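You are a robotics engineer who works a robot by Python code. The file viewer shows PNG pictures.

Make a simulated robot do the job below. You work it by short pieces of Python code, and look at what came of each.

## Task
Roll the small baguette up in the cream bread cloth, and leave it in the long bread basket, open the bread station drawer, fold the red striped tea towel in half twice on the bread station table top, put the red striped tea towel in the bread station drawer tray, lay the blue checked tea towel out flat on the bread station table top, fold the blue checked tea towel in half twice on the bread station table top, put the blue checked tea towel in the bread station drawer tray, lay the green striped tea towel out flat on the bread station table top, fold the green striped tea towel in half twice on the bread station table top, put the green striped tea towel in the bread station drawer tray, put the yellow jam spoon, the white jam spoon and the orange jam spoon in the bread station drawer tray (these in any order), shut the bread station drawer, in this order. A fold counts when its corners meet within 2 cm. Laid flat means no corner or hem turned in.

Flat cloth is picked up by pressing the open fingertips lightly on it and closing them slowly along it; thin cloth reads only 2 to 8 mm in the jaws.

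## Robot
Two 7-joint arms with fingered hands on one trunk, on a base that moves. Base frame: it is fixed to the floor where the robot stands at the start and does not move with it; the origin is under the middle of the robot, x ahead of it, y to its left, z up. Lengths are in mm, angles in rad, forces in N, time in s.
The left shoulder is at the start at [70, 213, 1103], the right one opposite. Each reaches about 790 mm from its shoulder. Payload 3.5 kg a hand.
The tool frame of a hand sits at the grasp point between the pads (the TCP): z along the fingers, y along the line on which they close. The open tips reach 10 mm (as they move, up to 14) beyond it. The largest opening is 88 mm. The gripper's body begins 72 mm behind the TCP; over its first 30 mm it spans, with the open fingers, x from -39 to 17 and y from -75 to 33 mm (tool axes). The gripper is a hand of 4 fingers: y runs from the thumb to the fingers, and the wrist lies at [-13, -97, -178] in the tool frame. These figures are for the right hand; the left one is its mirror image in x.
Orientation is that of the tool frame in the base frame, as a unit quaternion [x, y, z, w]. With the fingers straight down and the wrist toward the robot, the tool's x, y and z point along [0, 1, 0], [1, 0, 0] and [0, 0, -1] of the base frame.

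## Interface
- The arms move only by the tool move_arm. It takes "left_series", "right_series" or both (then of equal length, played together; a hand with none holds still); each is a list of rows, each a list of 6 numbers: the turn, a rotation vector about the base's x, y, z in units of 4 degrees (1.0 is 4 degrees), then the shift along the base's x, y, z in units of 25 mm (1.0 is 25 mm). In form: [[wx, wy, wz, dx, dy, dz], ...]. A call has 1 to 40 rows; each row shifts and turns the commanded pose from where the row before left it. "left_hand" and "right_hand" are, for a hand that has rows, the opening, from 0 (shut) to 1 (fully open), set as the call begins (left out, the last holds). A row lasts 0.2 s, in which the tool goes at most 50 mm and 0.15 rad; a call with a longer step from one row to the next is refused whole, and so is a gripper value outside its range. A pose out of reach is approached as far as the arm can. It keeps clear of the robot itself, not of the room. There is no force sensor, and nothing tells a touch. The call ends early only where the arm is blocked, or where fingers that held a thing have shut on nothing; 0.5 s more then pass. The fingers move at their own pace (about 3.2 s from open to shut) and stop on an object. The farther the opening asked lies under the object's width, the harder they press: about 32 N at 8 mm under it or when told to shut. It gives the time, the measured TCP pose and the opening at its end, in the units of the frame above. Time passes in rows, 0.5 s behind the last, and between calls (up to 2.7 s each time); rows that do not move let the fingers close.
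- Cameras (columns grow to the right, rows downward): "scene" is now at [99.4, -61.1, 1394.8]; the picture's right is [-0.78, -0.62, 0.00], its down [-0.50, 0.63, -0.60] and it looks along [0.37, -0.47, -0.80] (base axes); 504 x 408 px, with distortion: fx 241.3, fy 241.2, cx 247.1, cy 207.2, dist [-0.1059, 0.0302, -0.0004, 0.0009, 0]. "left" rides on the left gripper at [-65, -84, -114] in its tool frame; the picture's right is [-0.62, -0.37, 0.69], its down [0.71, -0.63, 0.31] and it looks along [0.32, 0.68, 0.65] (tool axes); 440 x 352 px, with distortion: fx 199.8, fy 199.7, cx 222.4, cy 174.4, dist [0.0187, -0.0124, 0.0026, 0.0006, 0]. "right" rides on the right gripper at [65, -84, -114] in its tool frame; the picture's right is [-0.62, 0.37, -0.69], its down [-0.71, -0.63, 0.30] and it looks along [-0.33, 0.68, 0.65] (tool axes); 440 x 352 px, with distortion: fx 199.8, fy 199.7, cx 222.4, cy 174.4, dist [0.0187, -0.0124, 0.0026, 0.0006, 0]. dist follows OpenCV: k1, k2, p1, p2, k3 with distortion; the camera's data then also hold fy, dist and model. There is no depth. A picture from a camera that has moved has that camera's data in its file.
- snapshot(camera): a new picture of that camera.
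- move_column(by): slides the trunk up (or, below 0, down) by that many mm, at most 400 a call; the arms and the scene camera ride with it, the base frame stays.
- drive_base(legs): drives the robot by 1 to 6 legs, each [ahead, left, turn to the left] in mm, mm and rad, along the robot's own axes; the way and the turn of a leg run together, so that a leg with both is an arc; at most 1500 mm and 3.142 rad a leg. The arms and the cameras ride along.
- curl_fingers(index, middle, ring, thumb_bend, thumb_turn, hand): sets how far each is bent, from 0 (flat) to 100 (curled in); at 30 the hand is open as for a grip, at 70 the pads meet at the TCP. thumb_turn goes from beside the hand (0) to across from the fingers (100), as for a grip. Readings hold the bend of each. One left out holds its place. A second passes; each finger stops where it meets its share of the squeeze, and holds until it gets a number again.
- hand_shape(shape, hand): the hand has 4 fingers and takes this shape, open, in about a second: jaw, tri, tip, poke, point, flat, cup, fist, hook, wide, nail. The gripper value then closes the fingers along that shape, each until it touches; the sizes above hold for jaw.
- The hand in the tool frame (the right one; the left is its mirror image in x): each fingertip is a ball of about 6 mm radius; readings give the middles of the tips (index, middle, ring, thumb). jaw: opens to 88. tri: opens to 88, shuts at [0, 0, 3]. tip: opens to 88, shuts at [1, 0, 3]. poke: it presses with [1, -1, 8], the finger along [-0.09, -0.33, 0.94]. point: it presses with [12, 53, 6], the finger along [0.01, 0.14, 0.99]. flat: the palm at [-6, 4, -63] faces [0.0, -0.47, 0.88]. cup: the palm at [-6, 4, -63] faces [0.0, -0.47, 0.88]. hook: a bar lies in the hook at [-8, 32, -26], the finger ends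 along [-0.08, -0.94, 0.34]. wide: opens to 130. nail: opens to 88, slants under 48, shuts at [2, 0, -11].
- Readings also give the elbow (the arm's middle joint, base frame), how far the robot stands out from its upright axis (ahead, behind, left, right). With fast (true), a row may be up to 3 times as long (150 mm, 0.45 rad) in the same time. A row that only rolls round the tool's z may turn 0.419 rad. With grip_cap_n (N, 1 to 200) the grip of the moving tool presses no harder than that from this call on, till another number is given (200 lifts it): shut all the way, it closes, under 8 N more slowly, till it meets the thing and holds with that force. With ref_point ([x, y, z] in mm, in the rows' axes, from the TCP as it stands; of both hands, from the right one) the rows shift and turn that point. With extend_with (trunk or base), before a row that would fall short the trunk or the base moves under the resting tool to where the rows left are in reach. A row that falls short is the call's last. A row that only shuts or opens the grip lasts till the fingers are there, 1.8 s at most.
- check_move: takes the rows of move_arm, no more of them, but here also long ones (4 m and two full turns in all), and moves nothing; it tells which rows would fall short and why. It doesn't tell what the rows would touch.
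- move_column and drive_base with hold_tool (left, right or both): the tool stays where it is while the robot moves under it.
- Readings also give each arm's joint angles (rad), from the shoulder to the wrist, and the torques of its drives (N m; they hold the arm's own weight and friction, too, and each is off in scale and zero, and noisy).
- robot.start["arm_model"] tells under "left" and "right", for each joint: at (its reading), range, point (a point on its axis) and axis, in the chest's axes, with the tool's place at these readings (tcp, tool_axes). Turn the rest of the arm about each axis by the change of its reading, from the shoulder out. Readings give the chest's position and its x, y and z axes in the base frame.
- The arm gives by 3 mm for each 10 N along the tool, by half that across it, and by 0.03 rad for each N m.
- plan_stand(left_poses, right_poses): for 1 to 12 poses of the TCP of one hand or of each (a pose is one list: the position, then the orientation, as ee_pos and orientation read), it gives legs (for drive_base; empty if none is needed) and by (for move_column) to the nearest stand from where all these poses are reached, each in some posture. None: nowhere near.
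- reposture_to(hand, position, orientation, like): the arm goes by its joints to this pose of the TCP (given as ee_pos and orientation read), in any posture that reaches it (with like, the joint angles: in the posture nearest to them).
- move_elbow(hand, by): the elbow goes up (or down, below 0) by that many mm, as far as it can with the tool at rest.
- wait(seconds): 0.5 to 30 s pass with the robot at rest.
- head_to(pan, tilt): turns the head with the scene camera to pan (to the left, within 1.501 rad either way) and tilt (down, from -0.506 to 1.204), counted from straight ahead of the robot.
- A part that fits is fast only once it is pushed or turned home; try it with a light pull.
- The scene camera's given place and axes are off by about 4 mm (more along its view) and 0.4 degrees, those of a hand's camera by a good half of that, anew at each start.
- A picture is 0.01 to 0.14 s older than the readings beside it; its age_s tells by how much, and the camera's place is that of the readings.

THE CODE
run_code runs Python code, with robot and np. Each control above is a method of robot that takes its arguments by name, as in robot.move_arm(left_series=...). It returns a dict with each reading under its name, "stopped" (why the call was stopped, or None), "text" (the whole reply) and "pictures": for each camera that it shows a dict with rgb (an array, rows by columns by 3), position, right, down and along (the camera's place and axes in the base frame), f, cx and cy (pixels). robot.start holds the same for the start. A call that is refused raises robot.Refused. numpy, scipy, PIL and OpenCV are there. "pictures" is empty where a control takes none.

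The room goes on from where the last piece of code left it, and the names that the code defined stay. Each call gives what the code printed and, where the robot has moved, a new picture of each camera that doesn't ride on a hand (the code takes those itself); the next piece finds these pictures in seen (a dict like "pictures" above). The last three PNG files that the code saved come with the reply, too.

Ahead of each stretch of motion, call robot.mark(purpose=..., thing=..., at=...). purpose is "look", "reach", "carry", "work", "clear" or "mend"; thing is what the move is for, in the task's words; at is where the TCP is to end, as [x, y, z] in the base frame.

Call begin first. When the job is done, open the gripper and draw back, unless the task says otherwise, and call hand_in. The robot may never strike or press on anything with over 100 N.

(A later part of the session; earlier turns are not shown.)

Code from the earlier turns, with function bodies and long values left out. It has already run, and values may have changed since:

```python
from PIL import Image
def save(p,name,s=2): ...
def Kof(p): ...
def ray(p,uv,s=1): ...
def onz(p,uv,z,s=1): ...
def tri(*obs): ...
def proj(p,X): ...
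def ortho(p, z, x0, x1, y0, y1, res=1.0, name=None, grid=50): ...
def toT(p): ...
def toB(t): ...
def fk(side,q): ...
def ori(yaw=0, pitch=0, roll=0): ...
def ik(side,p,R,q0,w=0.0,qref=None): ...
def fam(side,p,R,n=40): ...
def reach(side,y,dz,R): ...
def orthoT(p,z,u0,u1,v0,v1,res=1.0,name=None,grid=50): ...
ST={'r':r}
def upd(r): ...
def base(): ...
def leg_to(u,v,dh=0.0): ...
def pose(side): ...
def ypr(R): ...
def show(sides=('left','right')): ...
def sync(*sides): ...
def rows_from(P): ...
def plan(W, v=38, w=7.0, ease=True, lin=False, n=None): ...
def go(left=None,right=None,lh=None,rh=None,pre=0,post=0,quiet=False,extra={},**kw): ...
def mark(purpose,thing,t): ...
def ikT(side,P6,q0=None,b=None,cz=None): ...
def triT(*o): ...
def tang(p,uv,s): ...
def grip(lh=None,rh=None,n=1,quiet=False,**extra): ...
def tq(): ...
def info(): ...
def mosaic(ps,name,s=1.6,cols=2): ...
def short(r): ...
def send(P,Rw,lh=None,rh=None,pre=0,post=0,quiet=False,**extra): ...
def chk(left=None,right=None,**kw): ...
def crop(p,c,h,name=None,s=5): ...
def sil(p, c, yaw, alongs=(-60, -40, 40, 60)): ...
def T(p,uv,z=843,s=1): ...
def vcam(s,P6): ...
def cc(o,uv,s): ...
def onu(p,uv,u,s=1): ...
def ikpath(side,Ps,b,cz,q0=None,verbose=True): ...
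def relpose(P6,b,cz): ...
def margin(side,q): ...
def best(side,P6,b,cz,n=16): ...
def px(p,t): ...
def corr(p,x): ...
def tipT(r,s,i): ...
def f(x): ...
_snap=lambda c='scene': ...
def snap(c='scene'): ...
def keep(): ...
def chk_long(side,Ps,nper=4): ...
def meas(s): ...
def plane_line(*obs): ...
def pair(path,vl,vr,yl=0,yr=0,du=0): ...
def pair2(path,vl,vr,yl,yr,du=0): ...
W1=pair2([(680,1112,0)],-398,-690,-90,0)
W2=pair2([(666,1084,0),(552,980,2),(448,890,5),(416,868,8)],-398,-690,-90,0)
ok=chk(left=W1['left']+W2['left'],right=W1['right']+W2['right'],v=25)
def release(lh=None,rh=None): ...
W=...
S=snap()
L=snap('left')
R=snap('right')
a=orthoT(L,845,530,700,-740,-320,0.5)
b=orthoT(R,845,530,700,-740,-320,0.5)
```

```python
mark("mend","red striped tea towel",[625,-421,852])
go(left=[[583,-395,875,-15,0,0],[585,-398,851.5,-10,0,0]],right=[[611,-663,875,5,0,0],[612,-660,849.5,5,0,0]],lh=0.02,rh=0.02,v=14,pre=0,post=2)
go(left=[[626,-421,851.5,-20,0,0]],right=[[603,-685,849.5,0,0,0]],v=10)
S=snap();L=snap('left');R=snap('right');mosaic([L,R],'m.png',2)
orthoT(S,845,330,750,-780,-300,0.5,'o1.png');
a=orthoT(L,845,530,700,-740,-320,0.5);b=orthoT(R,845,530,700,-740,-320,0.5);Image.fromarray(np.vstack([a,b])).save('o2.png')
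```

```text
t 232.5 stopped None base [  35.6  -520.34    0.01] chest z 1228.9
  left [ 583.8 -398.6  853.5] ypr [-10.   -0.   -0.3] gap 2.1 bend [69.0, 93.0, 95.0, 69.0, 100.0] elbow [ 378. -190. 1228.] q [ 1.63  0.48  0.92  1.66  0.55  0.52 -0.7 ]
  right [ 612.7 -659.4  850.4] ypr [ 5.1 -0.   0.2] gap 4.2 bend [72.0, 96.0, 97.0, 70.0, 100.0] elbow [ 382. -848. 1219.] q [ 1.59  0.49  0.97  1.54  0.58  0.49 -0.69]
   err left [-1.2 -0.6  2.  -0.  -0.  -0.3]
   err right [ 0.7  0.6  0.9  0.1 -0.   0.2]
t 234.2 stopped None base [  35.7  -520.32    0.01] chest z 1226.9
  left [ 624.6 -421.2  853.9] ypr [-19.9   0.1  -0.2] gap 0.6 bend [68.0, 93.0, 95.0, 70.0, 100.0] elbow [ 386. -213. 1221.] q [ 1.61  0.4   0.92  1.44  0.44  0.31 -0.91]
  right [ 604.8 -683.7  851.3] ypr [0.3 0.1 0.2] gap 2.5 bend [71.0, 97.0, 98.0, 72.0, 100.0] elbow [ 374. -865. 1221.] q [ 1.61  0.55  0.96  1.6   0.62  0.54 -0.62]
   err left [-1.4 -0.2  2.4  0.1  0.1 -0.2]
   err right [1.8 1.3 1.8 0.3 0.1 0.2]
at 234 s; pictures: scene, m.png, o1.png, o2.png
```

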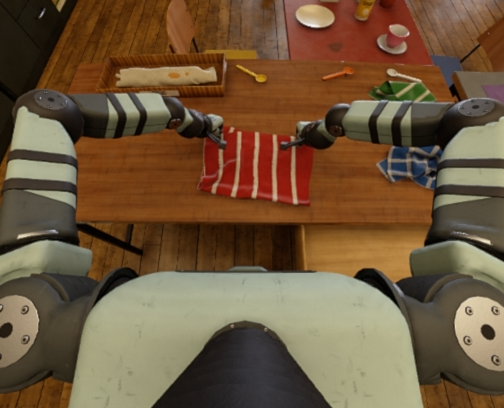

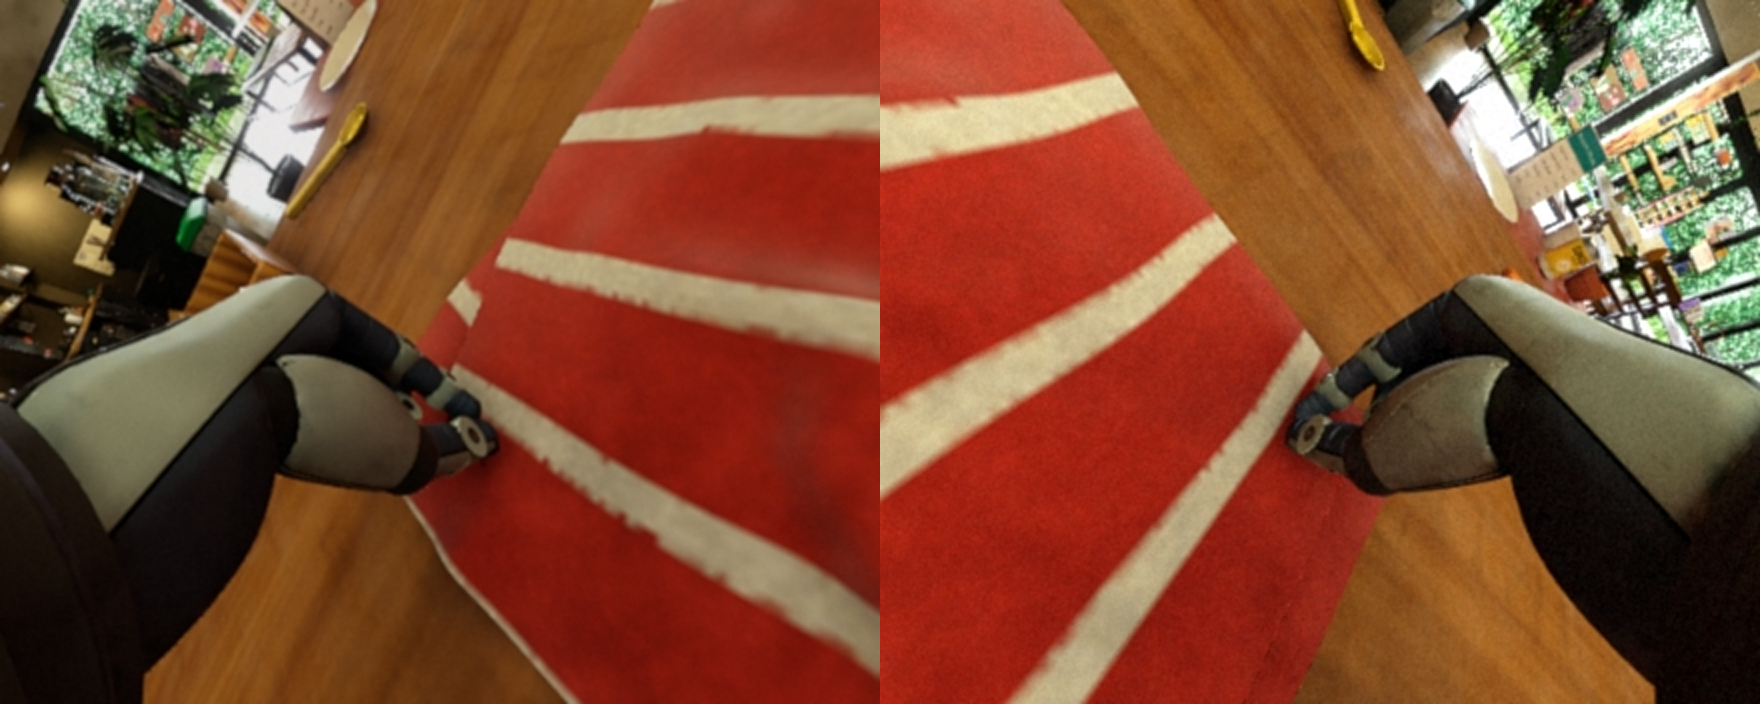

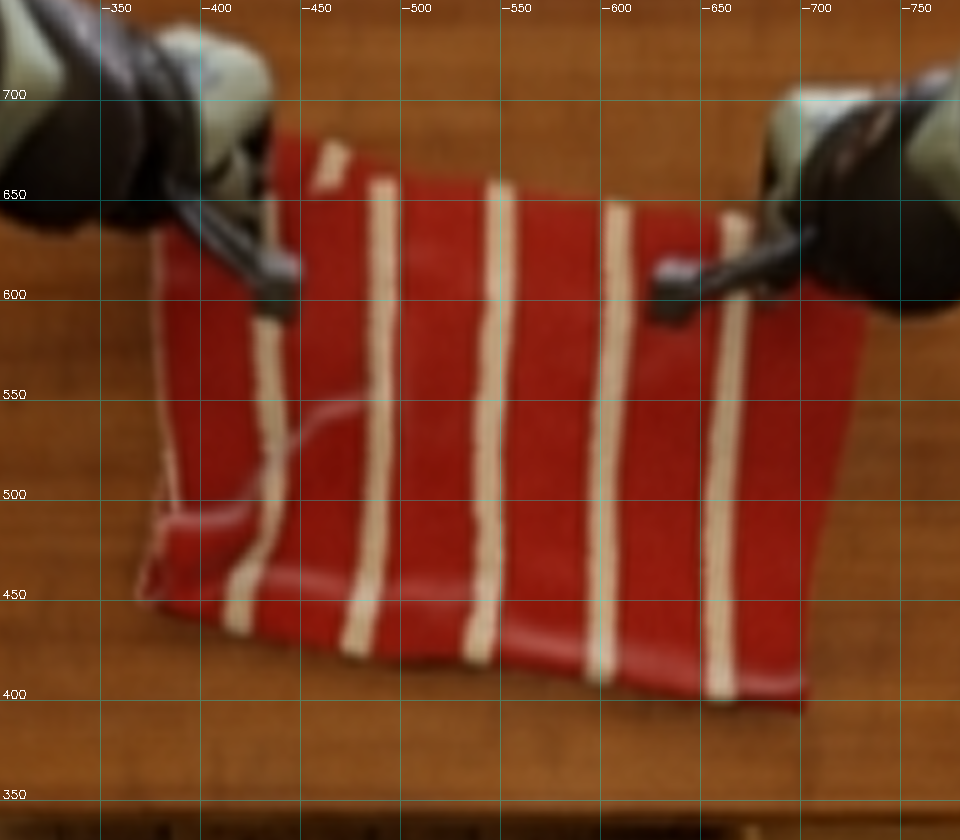

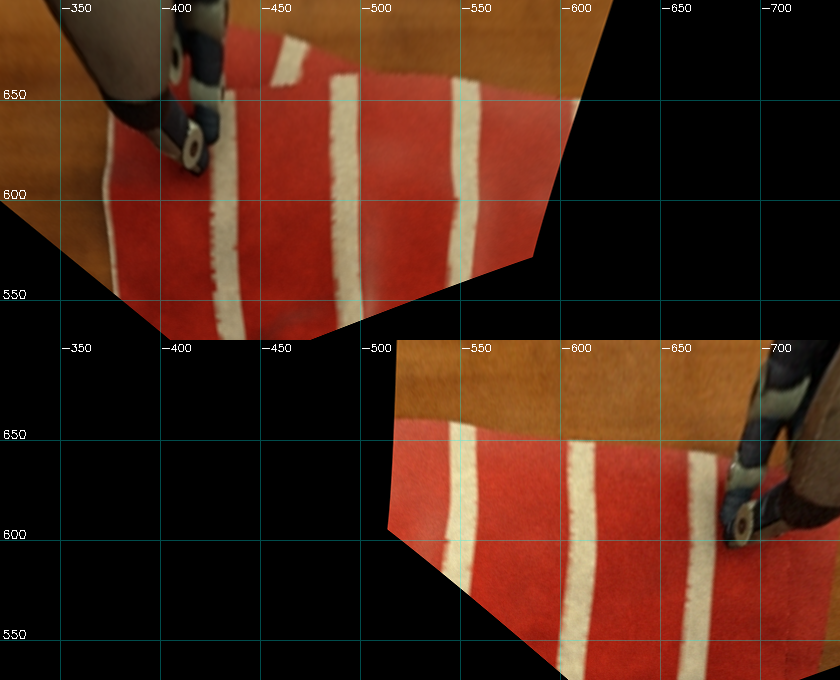

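```python
W=dict(left=[[624,-415,875,-20,0,0],[600,-345,905,-20,0,0]],right=[[604,-690,875,0,0,0],[590,-730,905,40,0,0]])
go(**W,v=25,quiet=True)
S=snap();L=snap('left');R=snap('right');mosaic([L,R],'m.png',2)
orthoT(S,845,330,750,-780,-300,0.5,'o1.png');
a=orthoT(L,845,530,720,-760,-320,0.5);b=orthoT(R,845,530,720,-760,-320,0.5);Image.fromarray(np.vstack([a,b])).save('o2.png')
```

```text
at 237 s; pictures: scene, m.png, o1.png, o2.png
```

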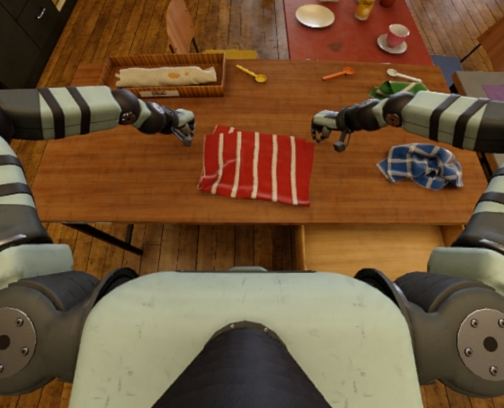

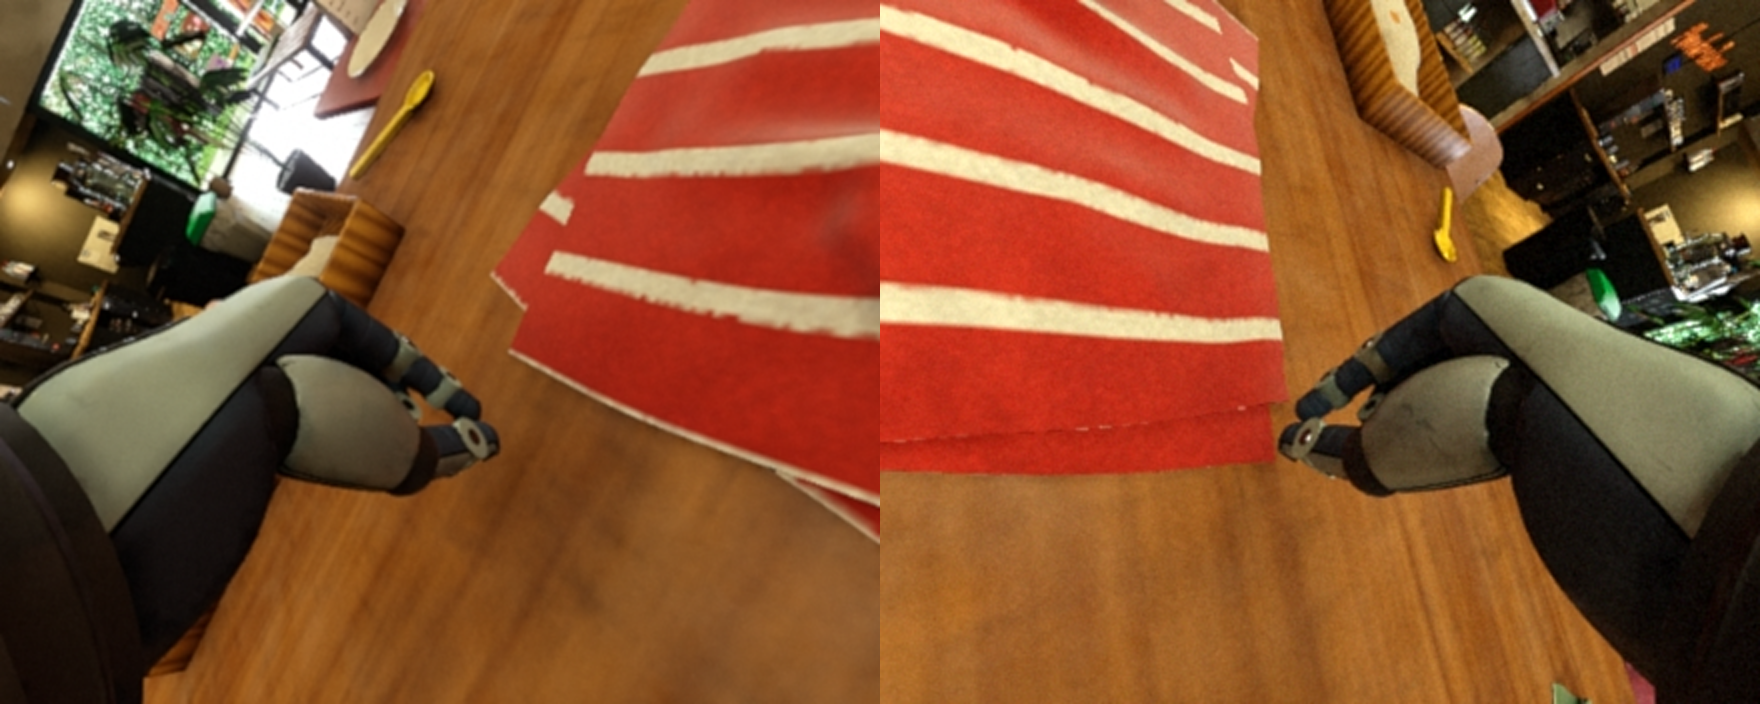

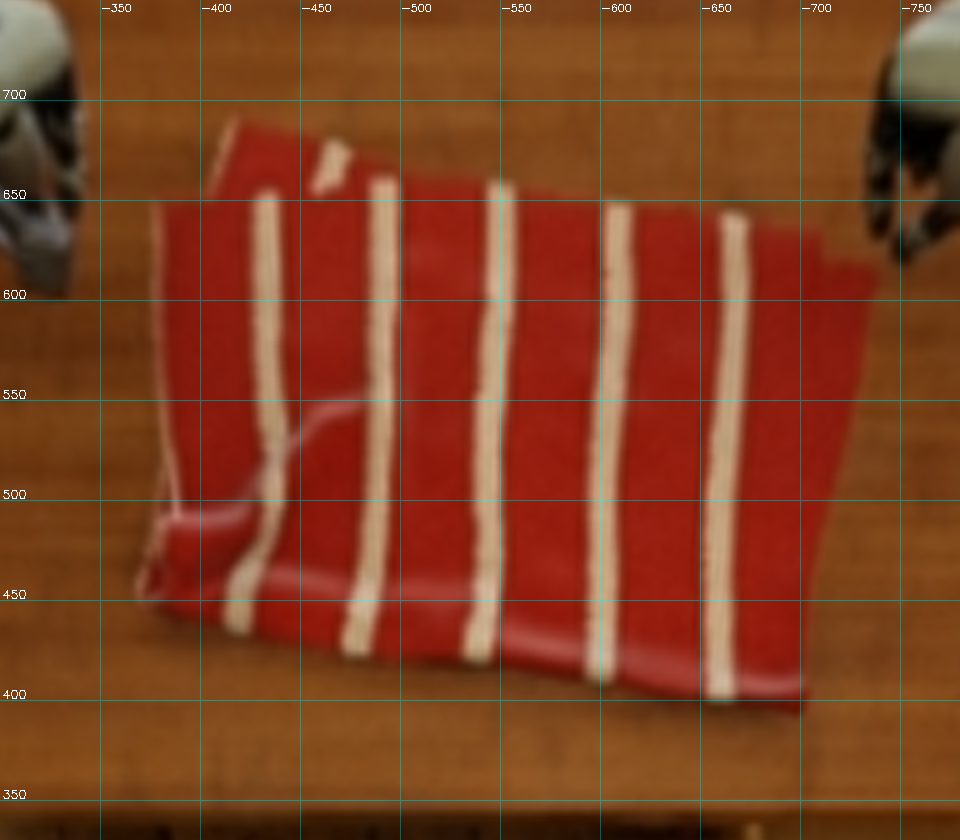

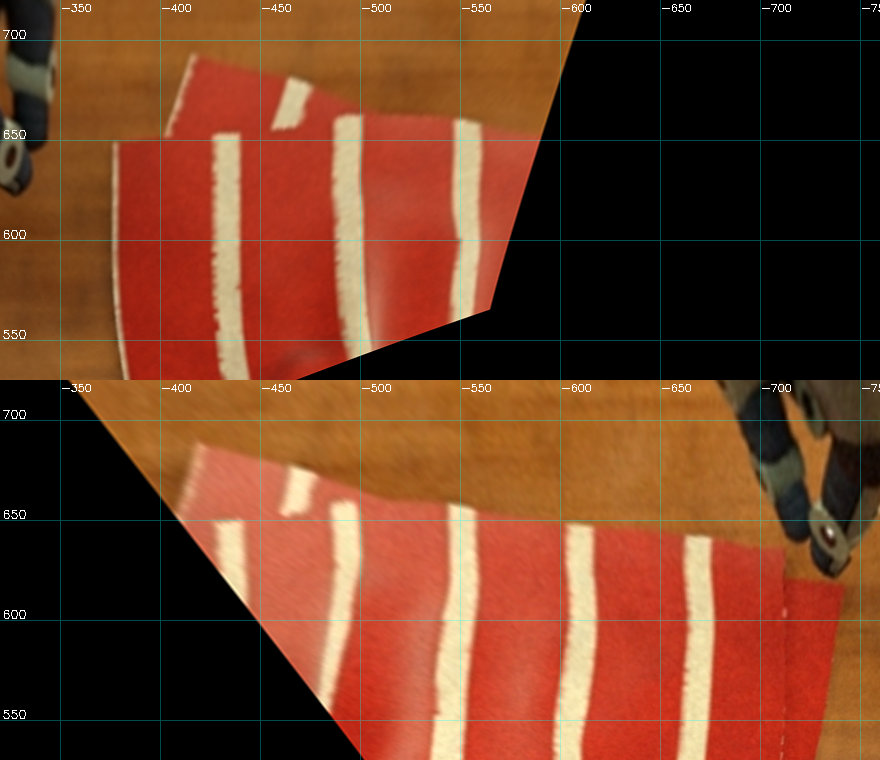

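```python
mark("mend","red striped tea towel",[623,-386,850])
W=dict(left=[[620,-380,885,-3,0,0],[624,-386,868,0,0,0],[624,-386,850,0,0,0]],right=[[625,-692,885,75,0,0],[632,-686,868,82,0,0],[632,-686,848.5,82,0,0]])
if chk(**W,v=16,w=8):
    go(**W,lh=0.38,rh=0.38,v=16,w=8)
    go(left=[[624,-386,850,0,0,0]],right=[[633.5,-675,848.5,82,0,0]],lh=0,rh=0,n=6,ease=False,post=2,extra=dict(grip_cap_n=20))
    L7=snap('left');R7=snap('right')
    go(left=[[612,-386,895,0,0,0]],right=[[620,-675,895,82,0,0]],v=18)
    L8=snap('left');R8=snap('right')
    mosaic([L7,R7,L8,R8],'m.png')
    S=snap();orthoT(S,845,330,750,-780,-300,0.5,'o1.png');
```

```text
9 rows: every row is in reach
t 239.7 stopped None base [  35.6  -520.34    0.01] chest z 1227.4
  left [ 622.5 -386.5  853.7] ypr [0.  0.3 0. ] gap 33.0 bend [55.0, 93.0, 95.0, 55.0, 100.0] elbow [ 386. -213. 1223.] q [ 1.61  0.4   0.94  1.48  0.64  0.48 -0.54]
  right [ 633.4 -684.5  852.4] ypr [82.2  0.3 -0.2] gap 30.7 bend [54.0, 93.0, 95.0, 56.0, 100.0] elbow [ 389. -823. 1196.] q [ 1.53  0.38  0.74  0.85  0.13 -0.83 -1.87]
   err left [-1.5 -0.5  3.7  0.   0.3  0. ]
   err right [ 1.4  1.5  3.9  0.2  0.3 -0.2]
t 241.9 stopped None base [  35.7  -520.32    0.01] chest z 1227.1
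  left [ 622.7 -387.   853.6] ypr [-0.1  0.1 -0.1] gap 5.0 bend [71.0, 93.0, 95.0, 61.0, 100.0] elbow [ 386. -214. 1223.] q [ 1.62  0.39  0.94  1.48  0.65  0.48 -0.54]
  right [ 635.6 -672.5  852.3] ypr [82.2  0.4 -0.3] gap 0.0 bend [70.0, 96.0, 98.0, 69.0, 100.0] elbow [ 391. -817. 1195.] q [ 1.53  0.36  0.74  0.84  0.13 -0.82 -1.86]
   err left [-1.3 -1.   3.6 -0.1  0.1 -0.1]
   err right [ 2.1  2.5  3.8  0.2  0.4 -0.3]
t 243.7 stopped None base [  35.7  -520.32    0.01] chest z 1227.0
  left [ 610.1 -386.9  894.9] ypr [0.1 0.2 0. ] gap 0.0 bend [73.0, 100.0, 100.0, 66.0, 100.0] elbow [ 381. -200. 1254.] q [ 1.72  0.44  0.97  1.63  0.76  0.48 -0.46]
  right [ 621.4 -673.   894.1] ypr [82.1  0.3  0.1] gap 0.0 bend [70.0, 100.0, 100.0, 69.0, 100.0] elbow [ 384. -843. 1240.] q [ 1.7   0.45  0.72  1.1   0.17 -0.74 -1.83]
   err left [-1.9 -0.9 -0.1  0.1  0.2  0. ]
   err right [ 1.4  2.  -0.9  0.1  0.3  0.1]
at 244 s; pictures: scene, m.png, o1.png
```

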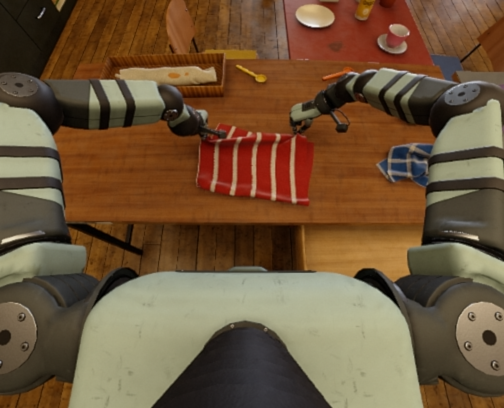

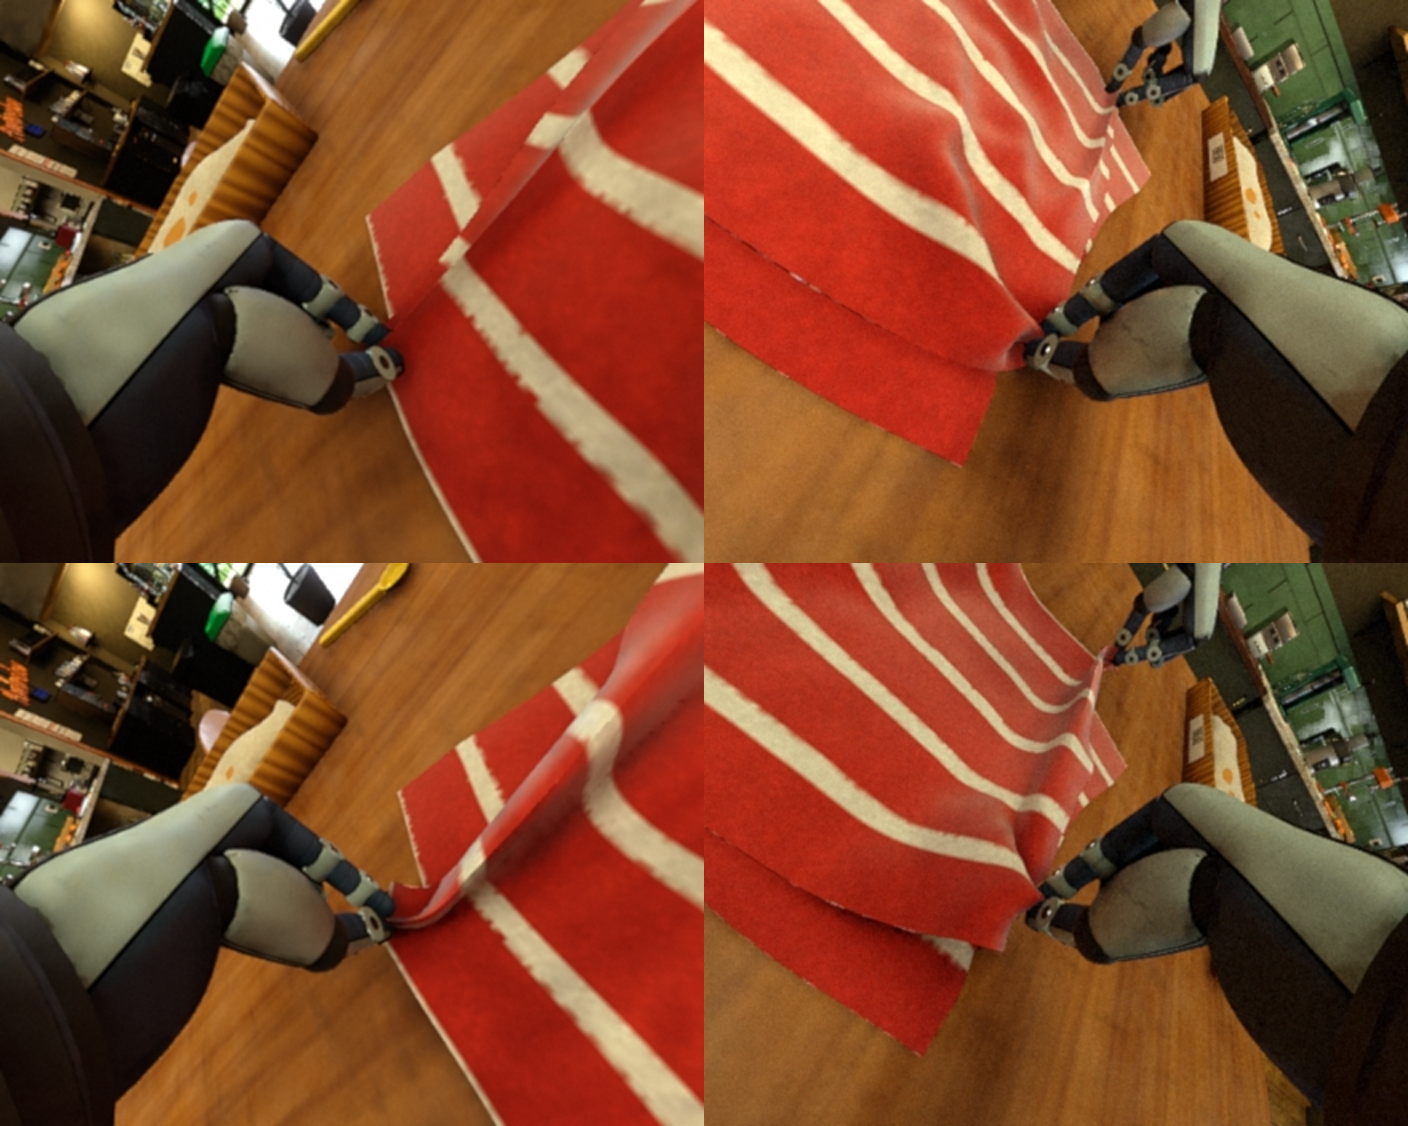

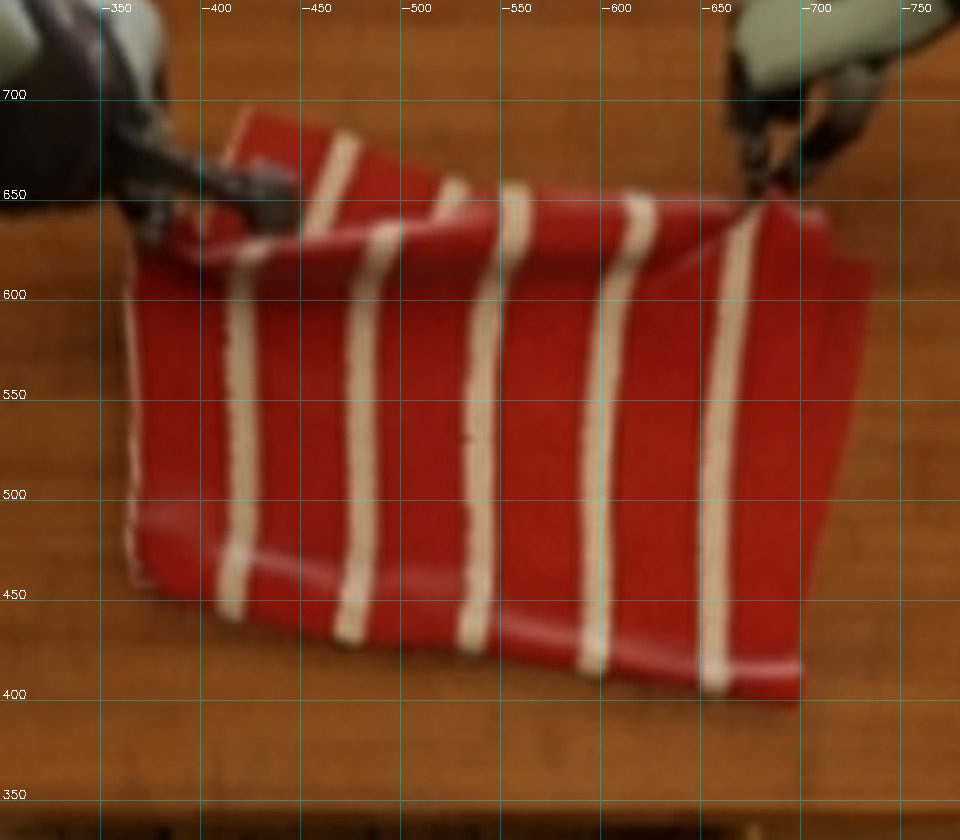

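```python
W=dict(left=[[590,-392,970,-6,0,0],[556,-399,1025,-12,0,0],[615,-410,960,-13,0,0],[643,-418,895,-13,0,0]],right=[[570,-682,975,80,0,0],[505,-688,1035,78,0,0],[565,-698,970,77,0,0],[600,-704,895,77,0,0]])
if chk(**W,v=24): go(**W,v=24)
S=snap();L=snap('left');R=snap('right');mosaic([L,R],'m.png',2)
orthoT(S,845,330,750,-780,-300,0.5,'o1.png');
```

```text
16 rows: every row is in reach
t 247.3 stopped None base [  35.7  -520.32    0.01] chest z 1226.9
  left [ 641.1 -419.   895.1] ypr [-13.1  -0.2  -0. ] gap 0.0 bend [73.0, 100.0, 100.0, 66.0, 100.0] elbow [ 387. -216. 1243.] q [ 1.68  0.39  1.    1.45  0.62  0.32 -0.77]
  right [ 600.5 -702.5  894.4] ypr [77.4  0.1  0.2] gap 0.0 bend [70.0, 100.0, 100.0, 69.0, 100.0] elbow [ 366. -878. 1250.] q [ 1.74  0.59  0.73  1.27  0.22 -0.63 -1.85]
   err left [-1.9 -1.   0.1 -0.1 -0.2 -0. ]
   err right [ 0.5  1.5 -0.6  0.4  0.1  0.2]
at 247 s; pictures: scene, m.png, o1.png
```

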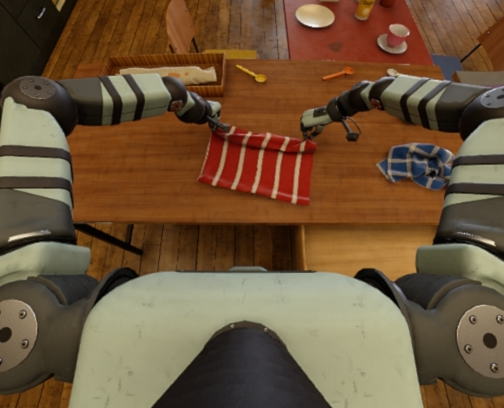

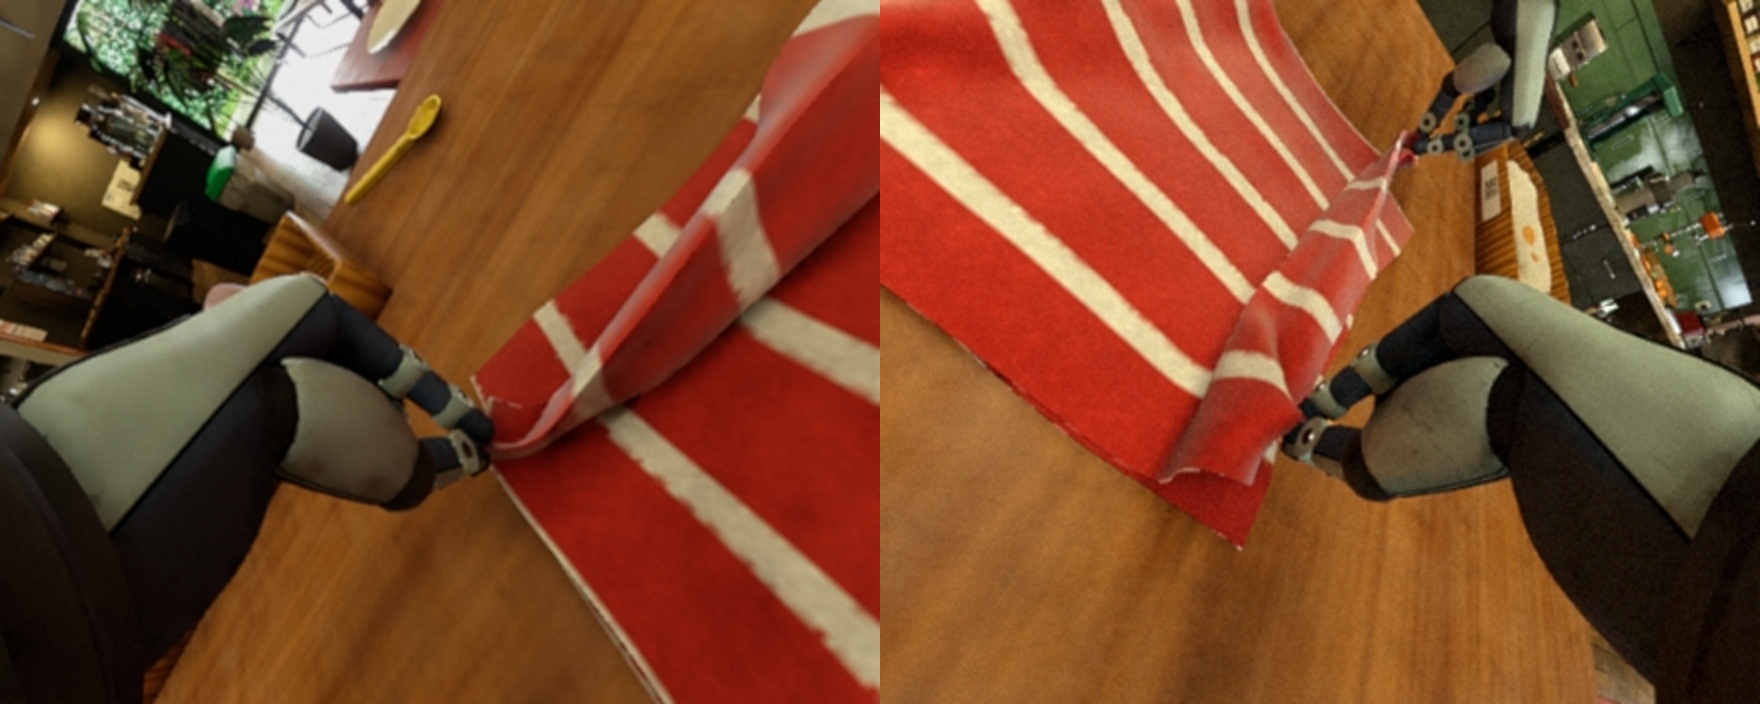

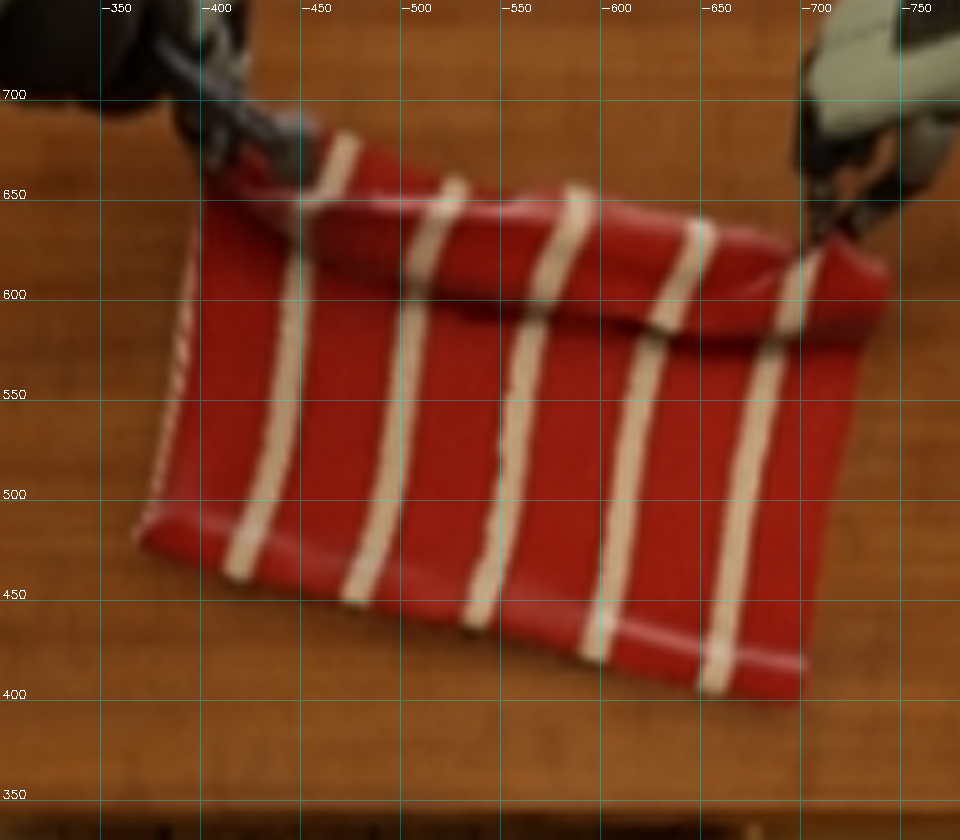

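```python
upd(robot.move_column(by=-120,hold_tool='both')); sync(); show()
dl=np.array([0.972,-0.233]);dr=np.array([0.985,-0.17]); cl=np.array([456,-372.]); cr=np.array([374,-665.])
def arc(pts,yl=-13,yr=77):
    return dict(left=[[*(cl+dl*a),843+b-db,yl,0,0] for a,b,db in pts],right=[[*(cr+dr*(a+(db*0 if b>100 else 12))),843+b,yr,0,0] for a,b,db in pts])
W1=arc([(150,150,0),(75,225,10),(-20,232,13),(-22,215,13)])
W2=arc([(40,205,13),(125,150,10),(180,75,3)])
chk(left=W1['left']+W2['left'],right=W1['right']+W2['right'],v=25); print(np.round(W1['left']+W2['left']),np.round(W1['right']+W2['right']))
```

```text
t 250.0 stopped None base [  35.7  -520.32    0.01] chest z 1109.3
  left [ 641.6 -418.9  895.6] ypr [-12.9   0.   -0.2] gap 0.0 bend [73.0, 100.0, 100.0, 66.0, 100.0] elbow [ 371. -205. 1193.] q [ 1.92  0.44  1.1   1.55  0.84  0.18 -0.68]
  right [ 601.3 -702.8  894.8] ypr [77.4  0.2  0.2] gap 0.0 bend [70.0, 100.0, 100.0, 69.0, 100.0] elbow [ 343. -891. 1201.] q [ 2.03  0.64  0.75  1.39  0.39 -0.73 -1.79]
26 rows: every row is in reach
[[ 602. -407.  993.  -13.    0.    0.]
 [ 529. -389. 1058.  -13.    0.    0.]
 [ 437. -367. 1062.  -13.    0.    0.]
 [ 435. -367. 1045.  -13.    0.    0.]
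 [ 495. -381. 1035.  -13.    0.    0.]
 [ 578. -401.  983.  -13.    0.    0.]
 [ 631. -414.  915.  -13.    0.    0.]] [[ 522. -690.  993.   77.    0.    0.]
 [ 448. -678. 1068.   77.    0.    0.]
 [ 354. -662. 1075.   77.    0.    0.]
 [ 352. -661. 1058.   77.    0.    0.]
 [ 413. -672. 1048.   77.    0.    0.]
 [ 497. -686.  993.   77.    0.    0.]
 [ 563. -698.  918.   77.    0.    0.]]
at 250 s; pictures: scene
```

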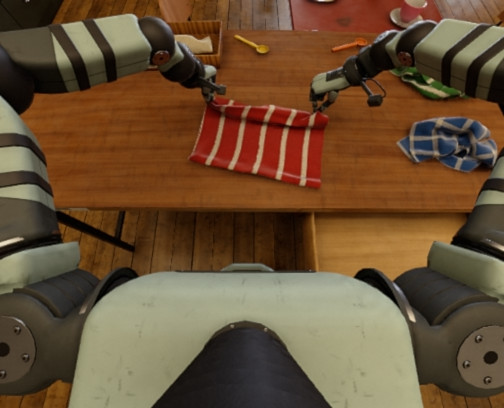

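```python
cl=np.array([454,-373.]); cr=np.array([377,-657.])
W1=arc([(150,150,0),(75,225,10),(-20,232,13),(-22,215,13)])
W2=arc([(40,205,13),(125,150,10),(180,75,3)])
go(left=W1['left']+W2['left'],right=W1['right']+W2['right'],v=22)
S=snap();L=snap('left');R=snap('right');mosaic([L,R],'m.png',2)
orthoT(S,845,330,750,-780,-300,0.5,'o1.png');
```

```text
t 256.2 stopped None base [  35.7  -520.32    0.01] chest z 1107.5
  left [ 628.9 -414.   913.5] ypr [-13.3  -0.1   0.2] gap 0.0 bend [74.0, 100.0, 100.0, 66.0, 100.0] elbow [ 361. -200. 1213.] q [ 2.01  0.45  1.05  1.62  0.85  0.15 -0.63]
  right [ 565.7 -689.8  917.9] ypr [76.8 -0.2  0.1] gap 0.0 bend [70.0, 100.0, 100.0, 69.0, 100.0] elbow [ 320. -913. 1212.] q [ 2.12  0.73  0.83  1.6   0.52 -0.63 -1.77]
   err left [-0.1  0.9 -1.5 -0.3 -0.1  0.2]
   err right [-0.4 -0.2 -0.1 -0.2 -0.2  0.1]
at 256 s; pictures: scene, m.png, o1.png
```

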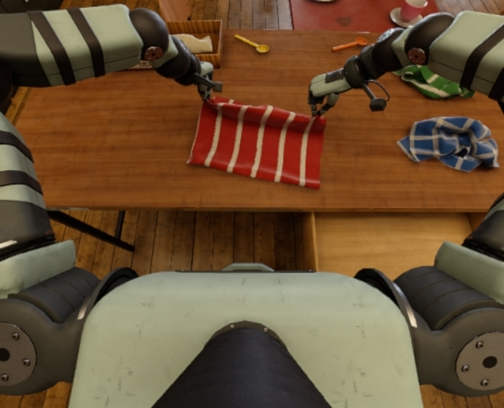

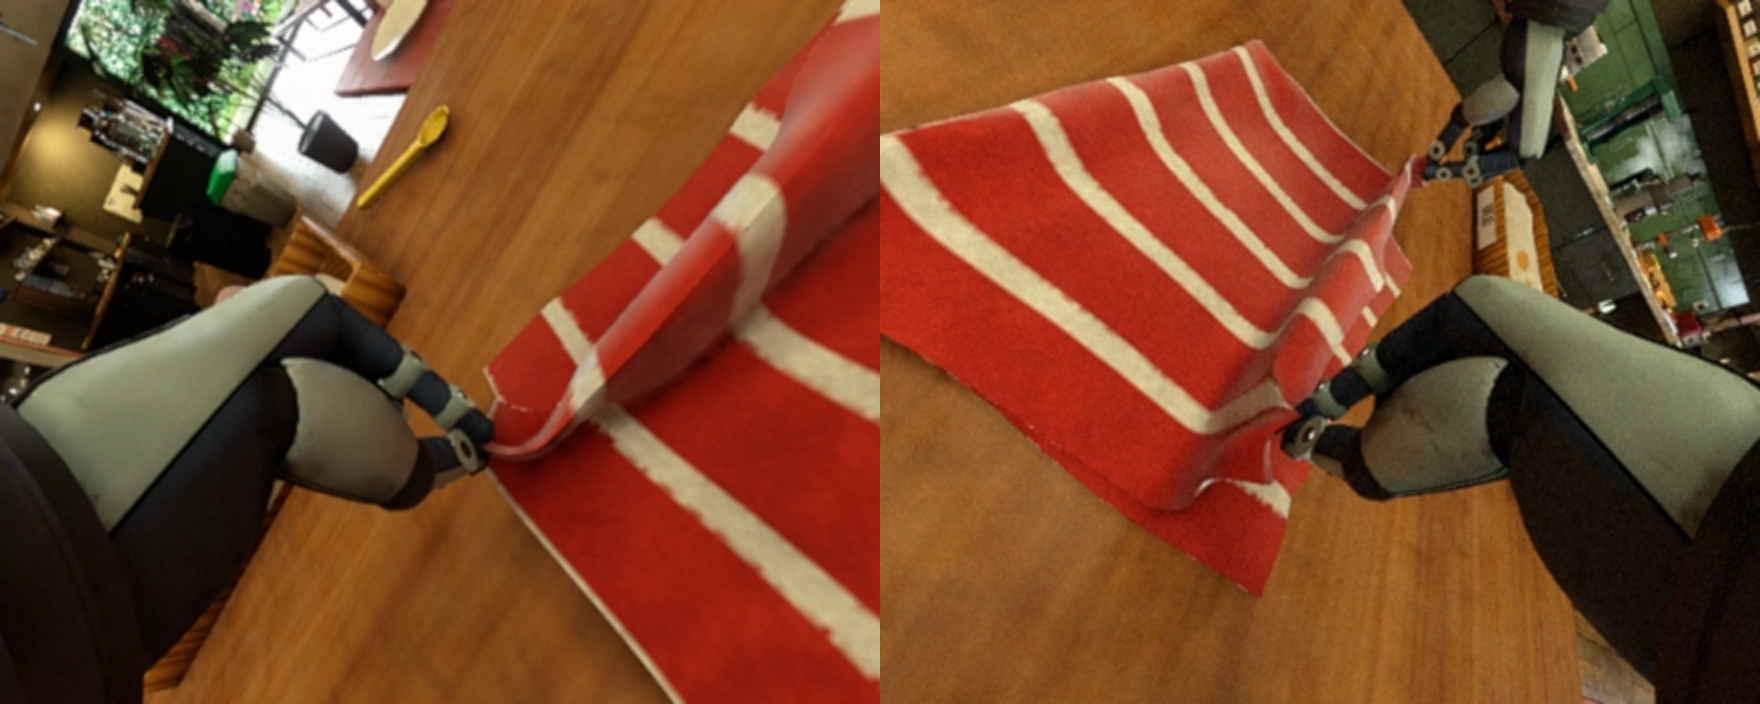

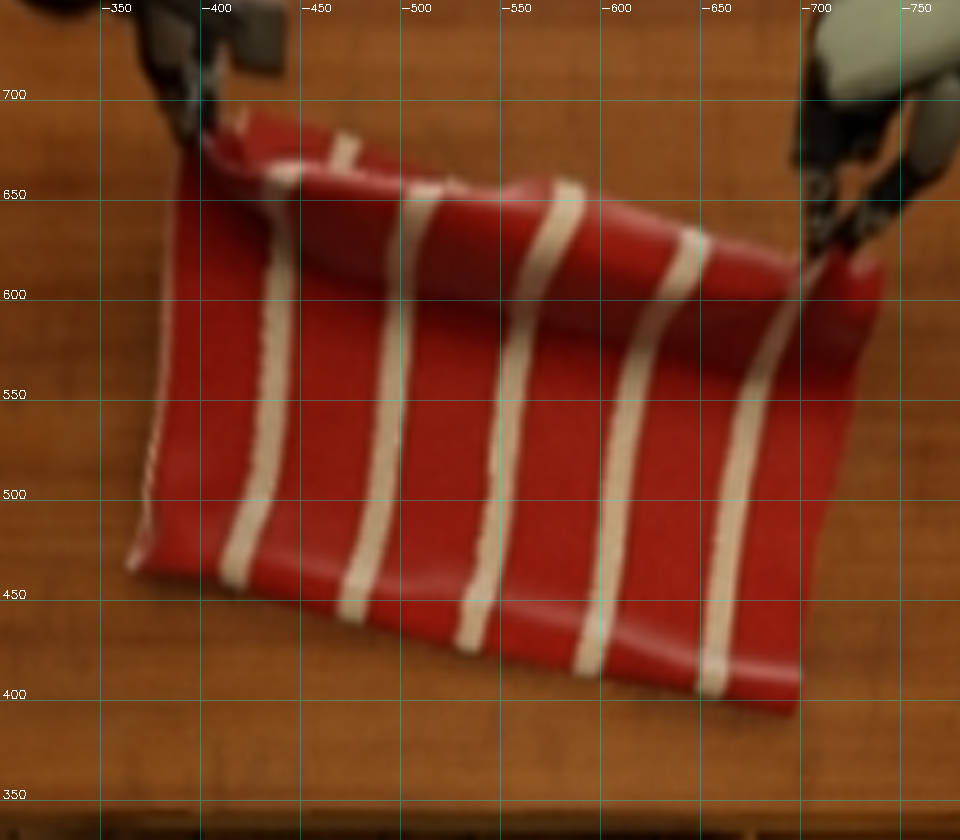

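```python
print(T(L,(485,369),843,2),T(R,(382,597),843,2))
go(left=[[662,-424,864,-13,0,0]],right=[[634,-711,864,77,0,0]],v=18,quiet=True)
S=snap();a=orthoT(S,845,330,750,-780,-300,0.6)
go(left=[[656,-423,862,-13,0,0]],right=[[610,-706,862,77,0,0]],v=10)
S=snap();L=snap('left');R=snap('right');mosaic([L,R],'m.png',2)
Image.fromarray(np.hstack([a,orthoT(S,845,330,750,-780,-300,0.6)])).save('o1.png')
```

```text
[ 699.1 -420.5  843. ] [ 622.9 -740.6  843. ]
t 259.1 stopped None base [  35.7  -520.32    0.01] chest z 1107.8
  left [ 655.6 -423.2  860.4] ypr [-13.3  -0.    0.2] gap 0.0 bend [74.0, 100.0, 100.0, 66.0, 100.0] elbow [ 381. -221. 1176.] q [ 1.87  0.37  1.02  1.46  0.74  0.18 -0.7 ]
  right [ 610.2 -705.5  860.7] ypr [76.8 -0.2  0.1] gap 0.0 bend [70.0, 100.0, 100.0, 69.0, 100.0] elbow [ 353. -886. 1177.] q [ 1.93  0.62  0.79  1.32  0.39 -0.71 -1.84]
   err left [-0.4 -0.2 -1.6 -0.3 -0.   0.2]
   err right [ 0.2  0.5 -1.3 -0.2 -0.2  0.1]
at 259 s; pictures: scene, m.png, o1.png
```

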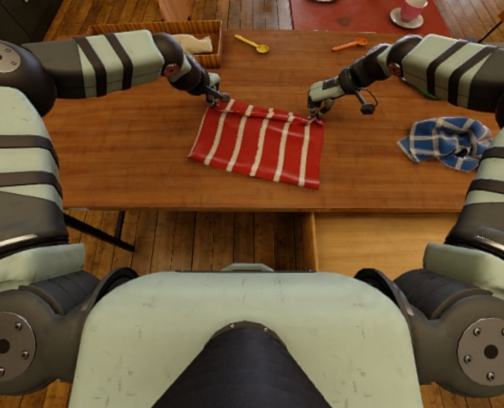

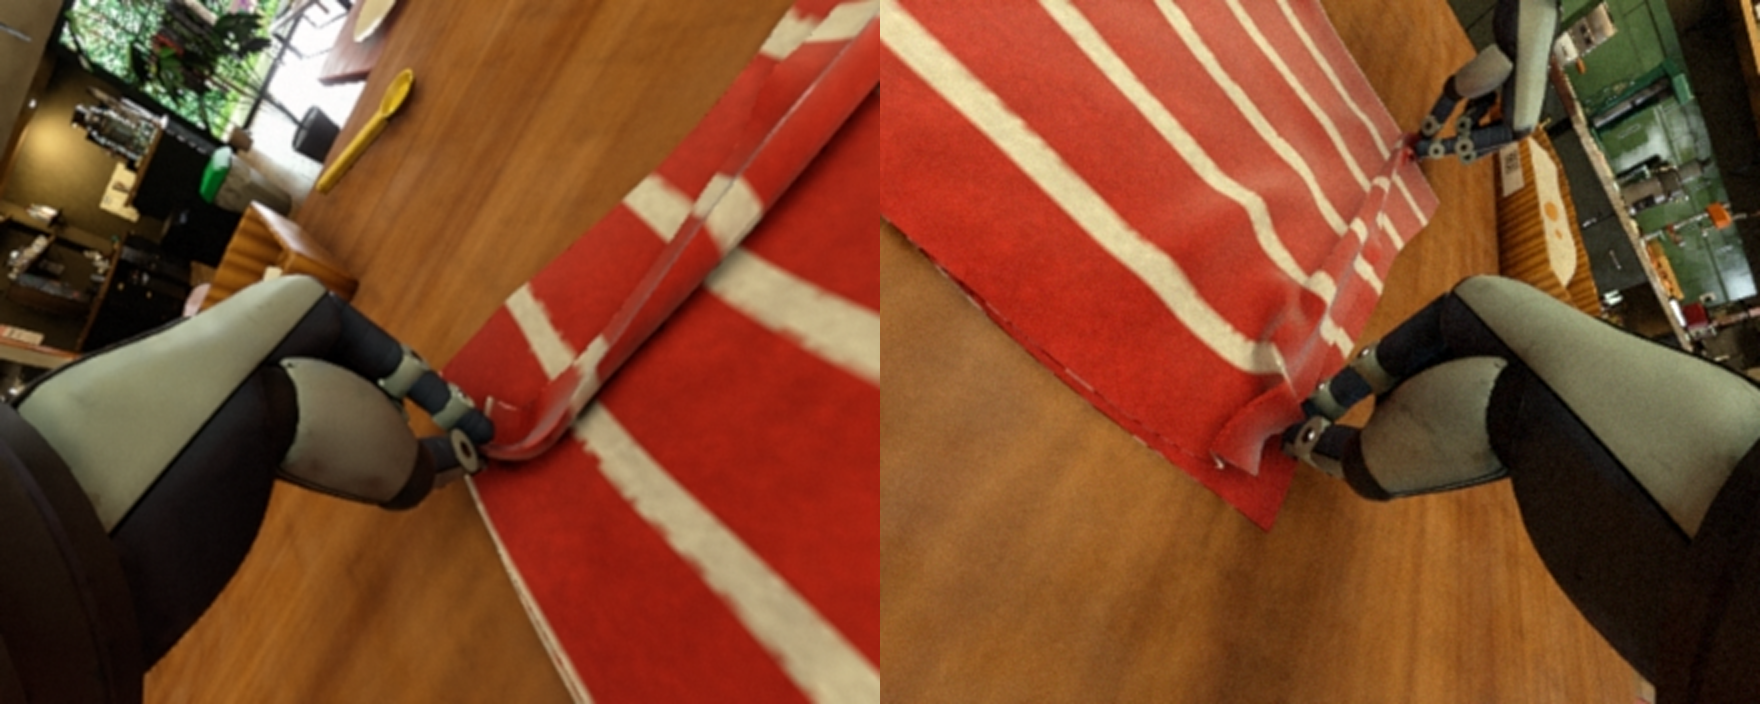

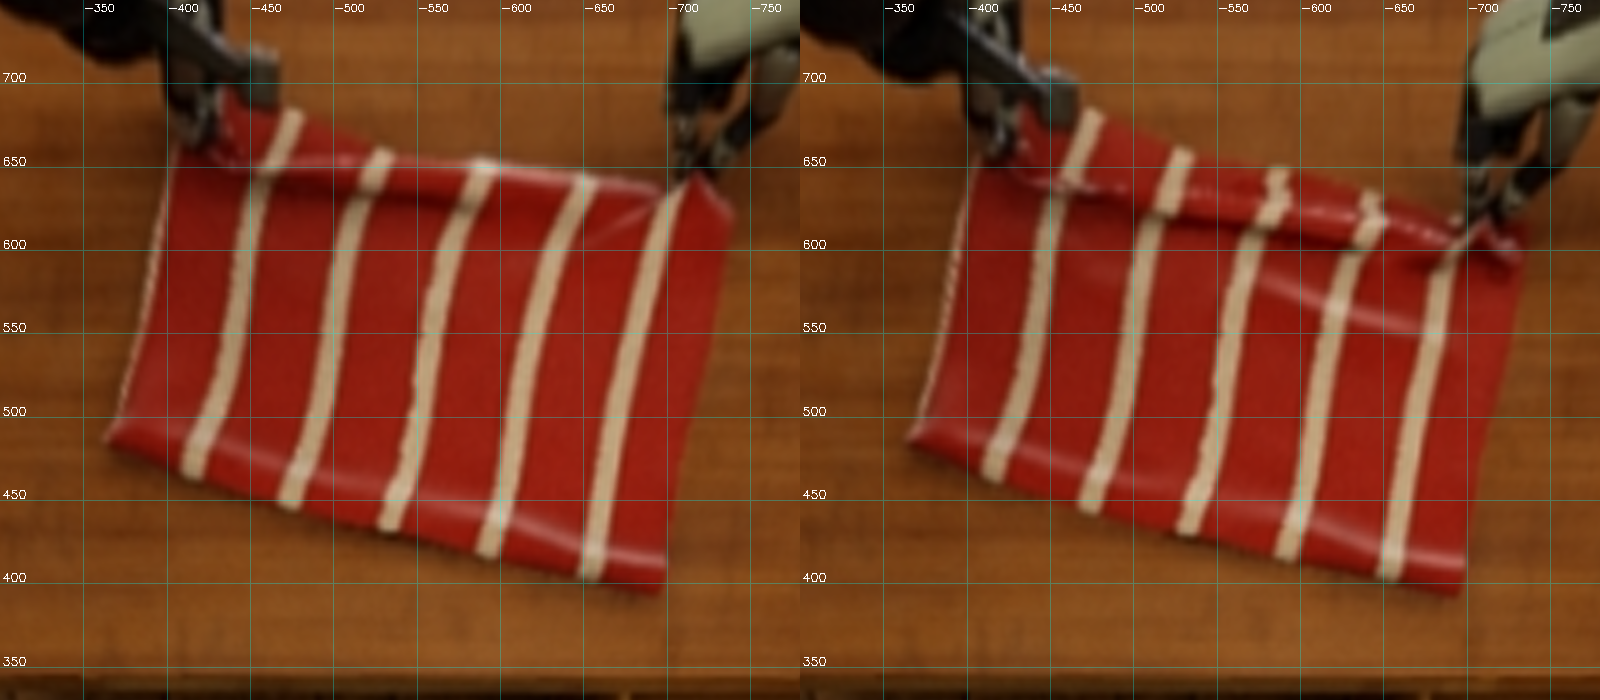

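```python
go(left=[[657,-423,868,-13,0,0]],right=[[614,-707,866,77,0,0]],v=10,quiet=True)
release(0.45,0.45)
go(left=[[660,-415,900,-13,0,0],[640,-350,915,-20,0,0]],right=[[616,-712,900,77,0,0],[595,-770,915,65,0,0]],v=25,quiet=True)
def look(u0=330,u1=750,v0=-780,v1=-300,z=845):
    global S,L,R
    S=snap();L=snap('left');R=snap('right');mosaic([L,R],'m.png',2)
    orthoT(S,z,u0,u1,v0,v1,max(0.5,(v1-v0)/1100),'o1.png')
look()
```

```text
gaps 40.1 40.5
at 263 s; pictures: scene, m.png, o1.png
```

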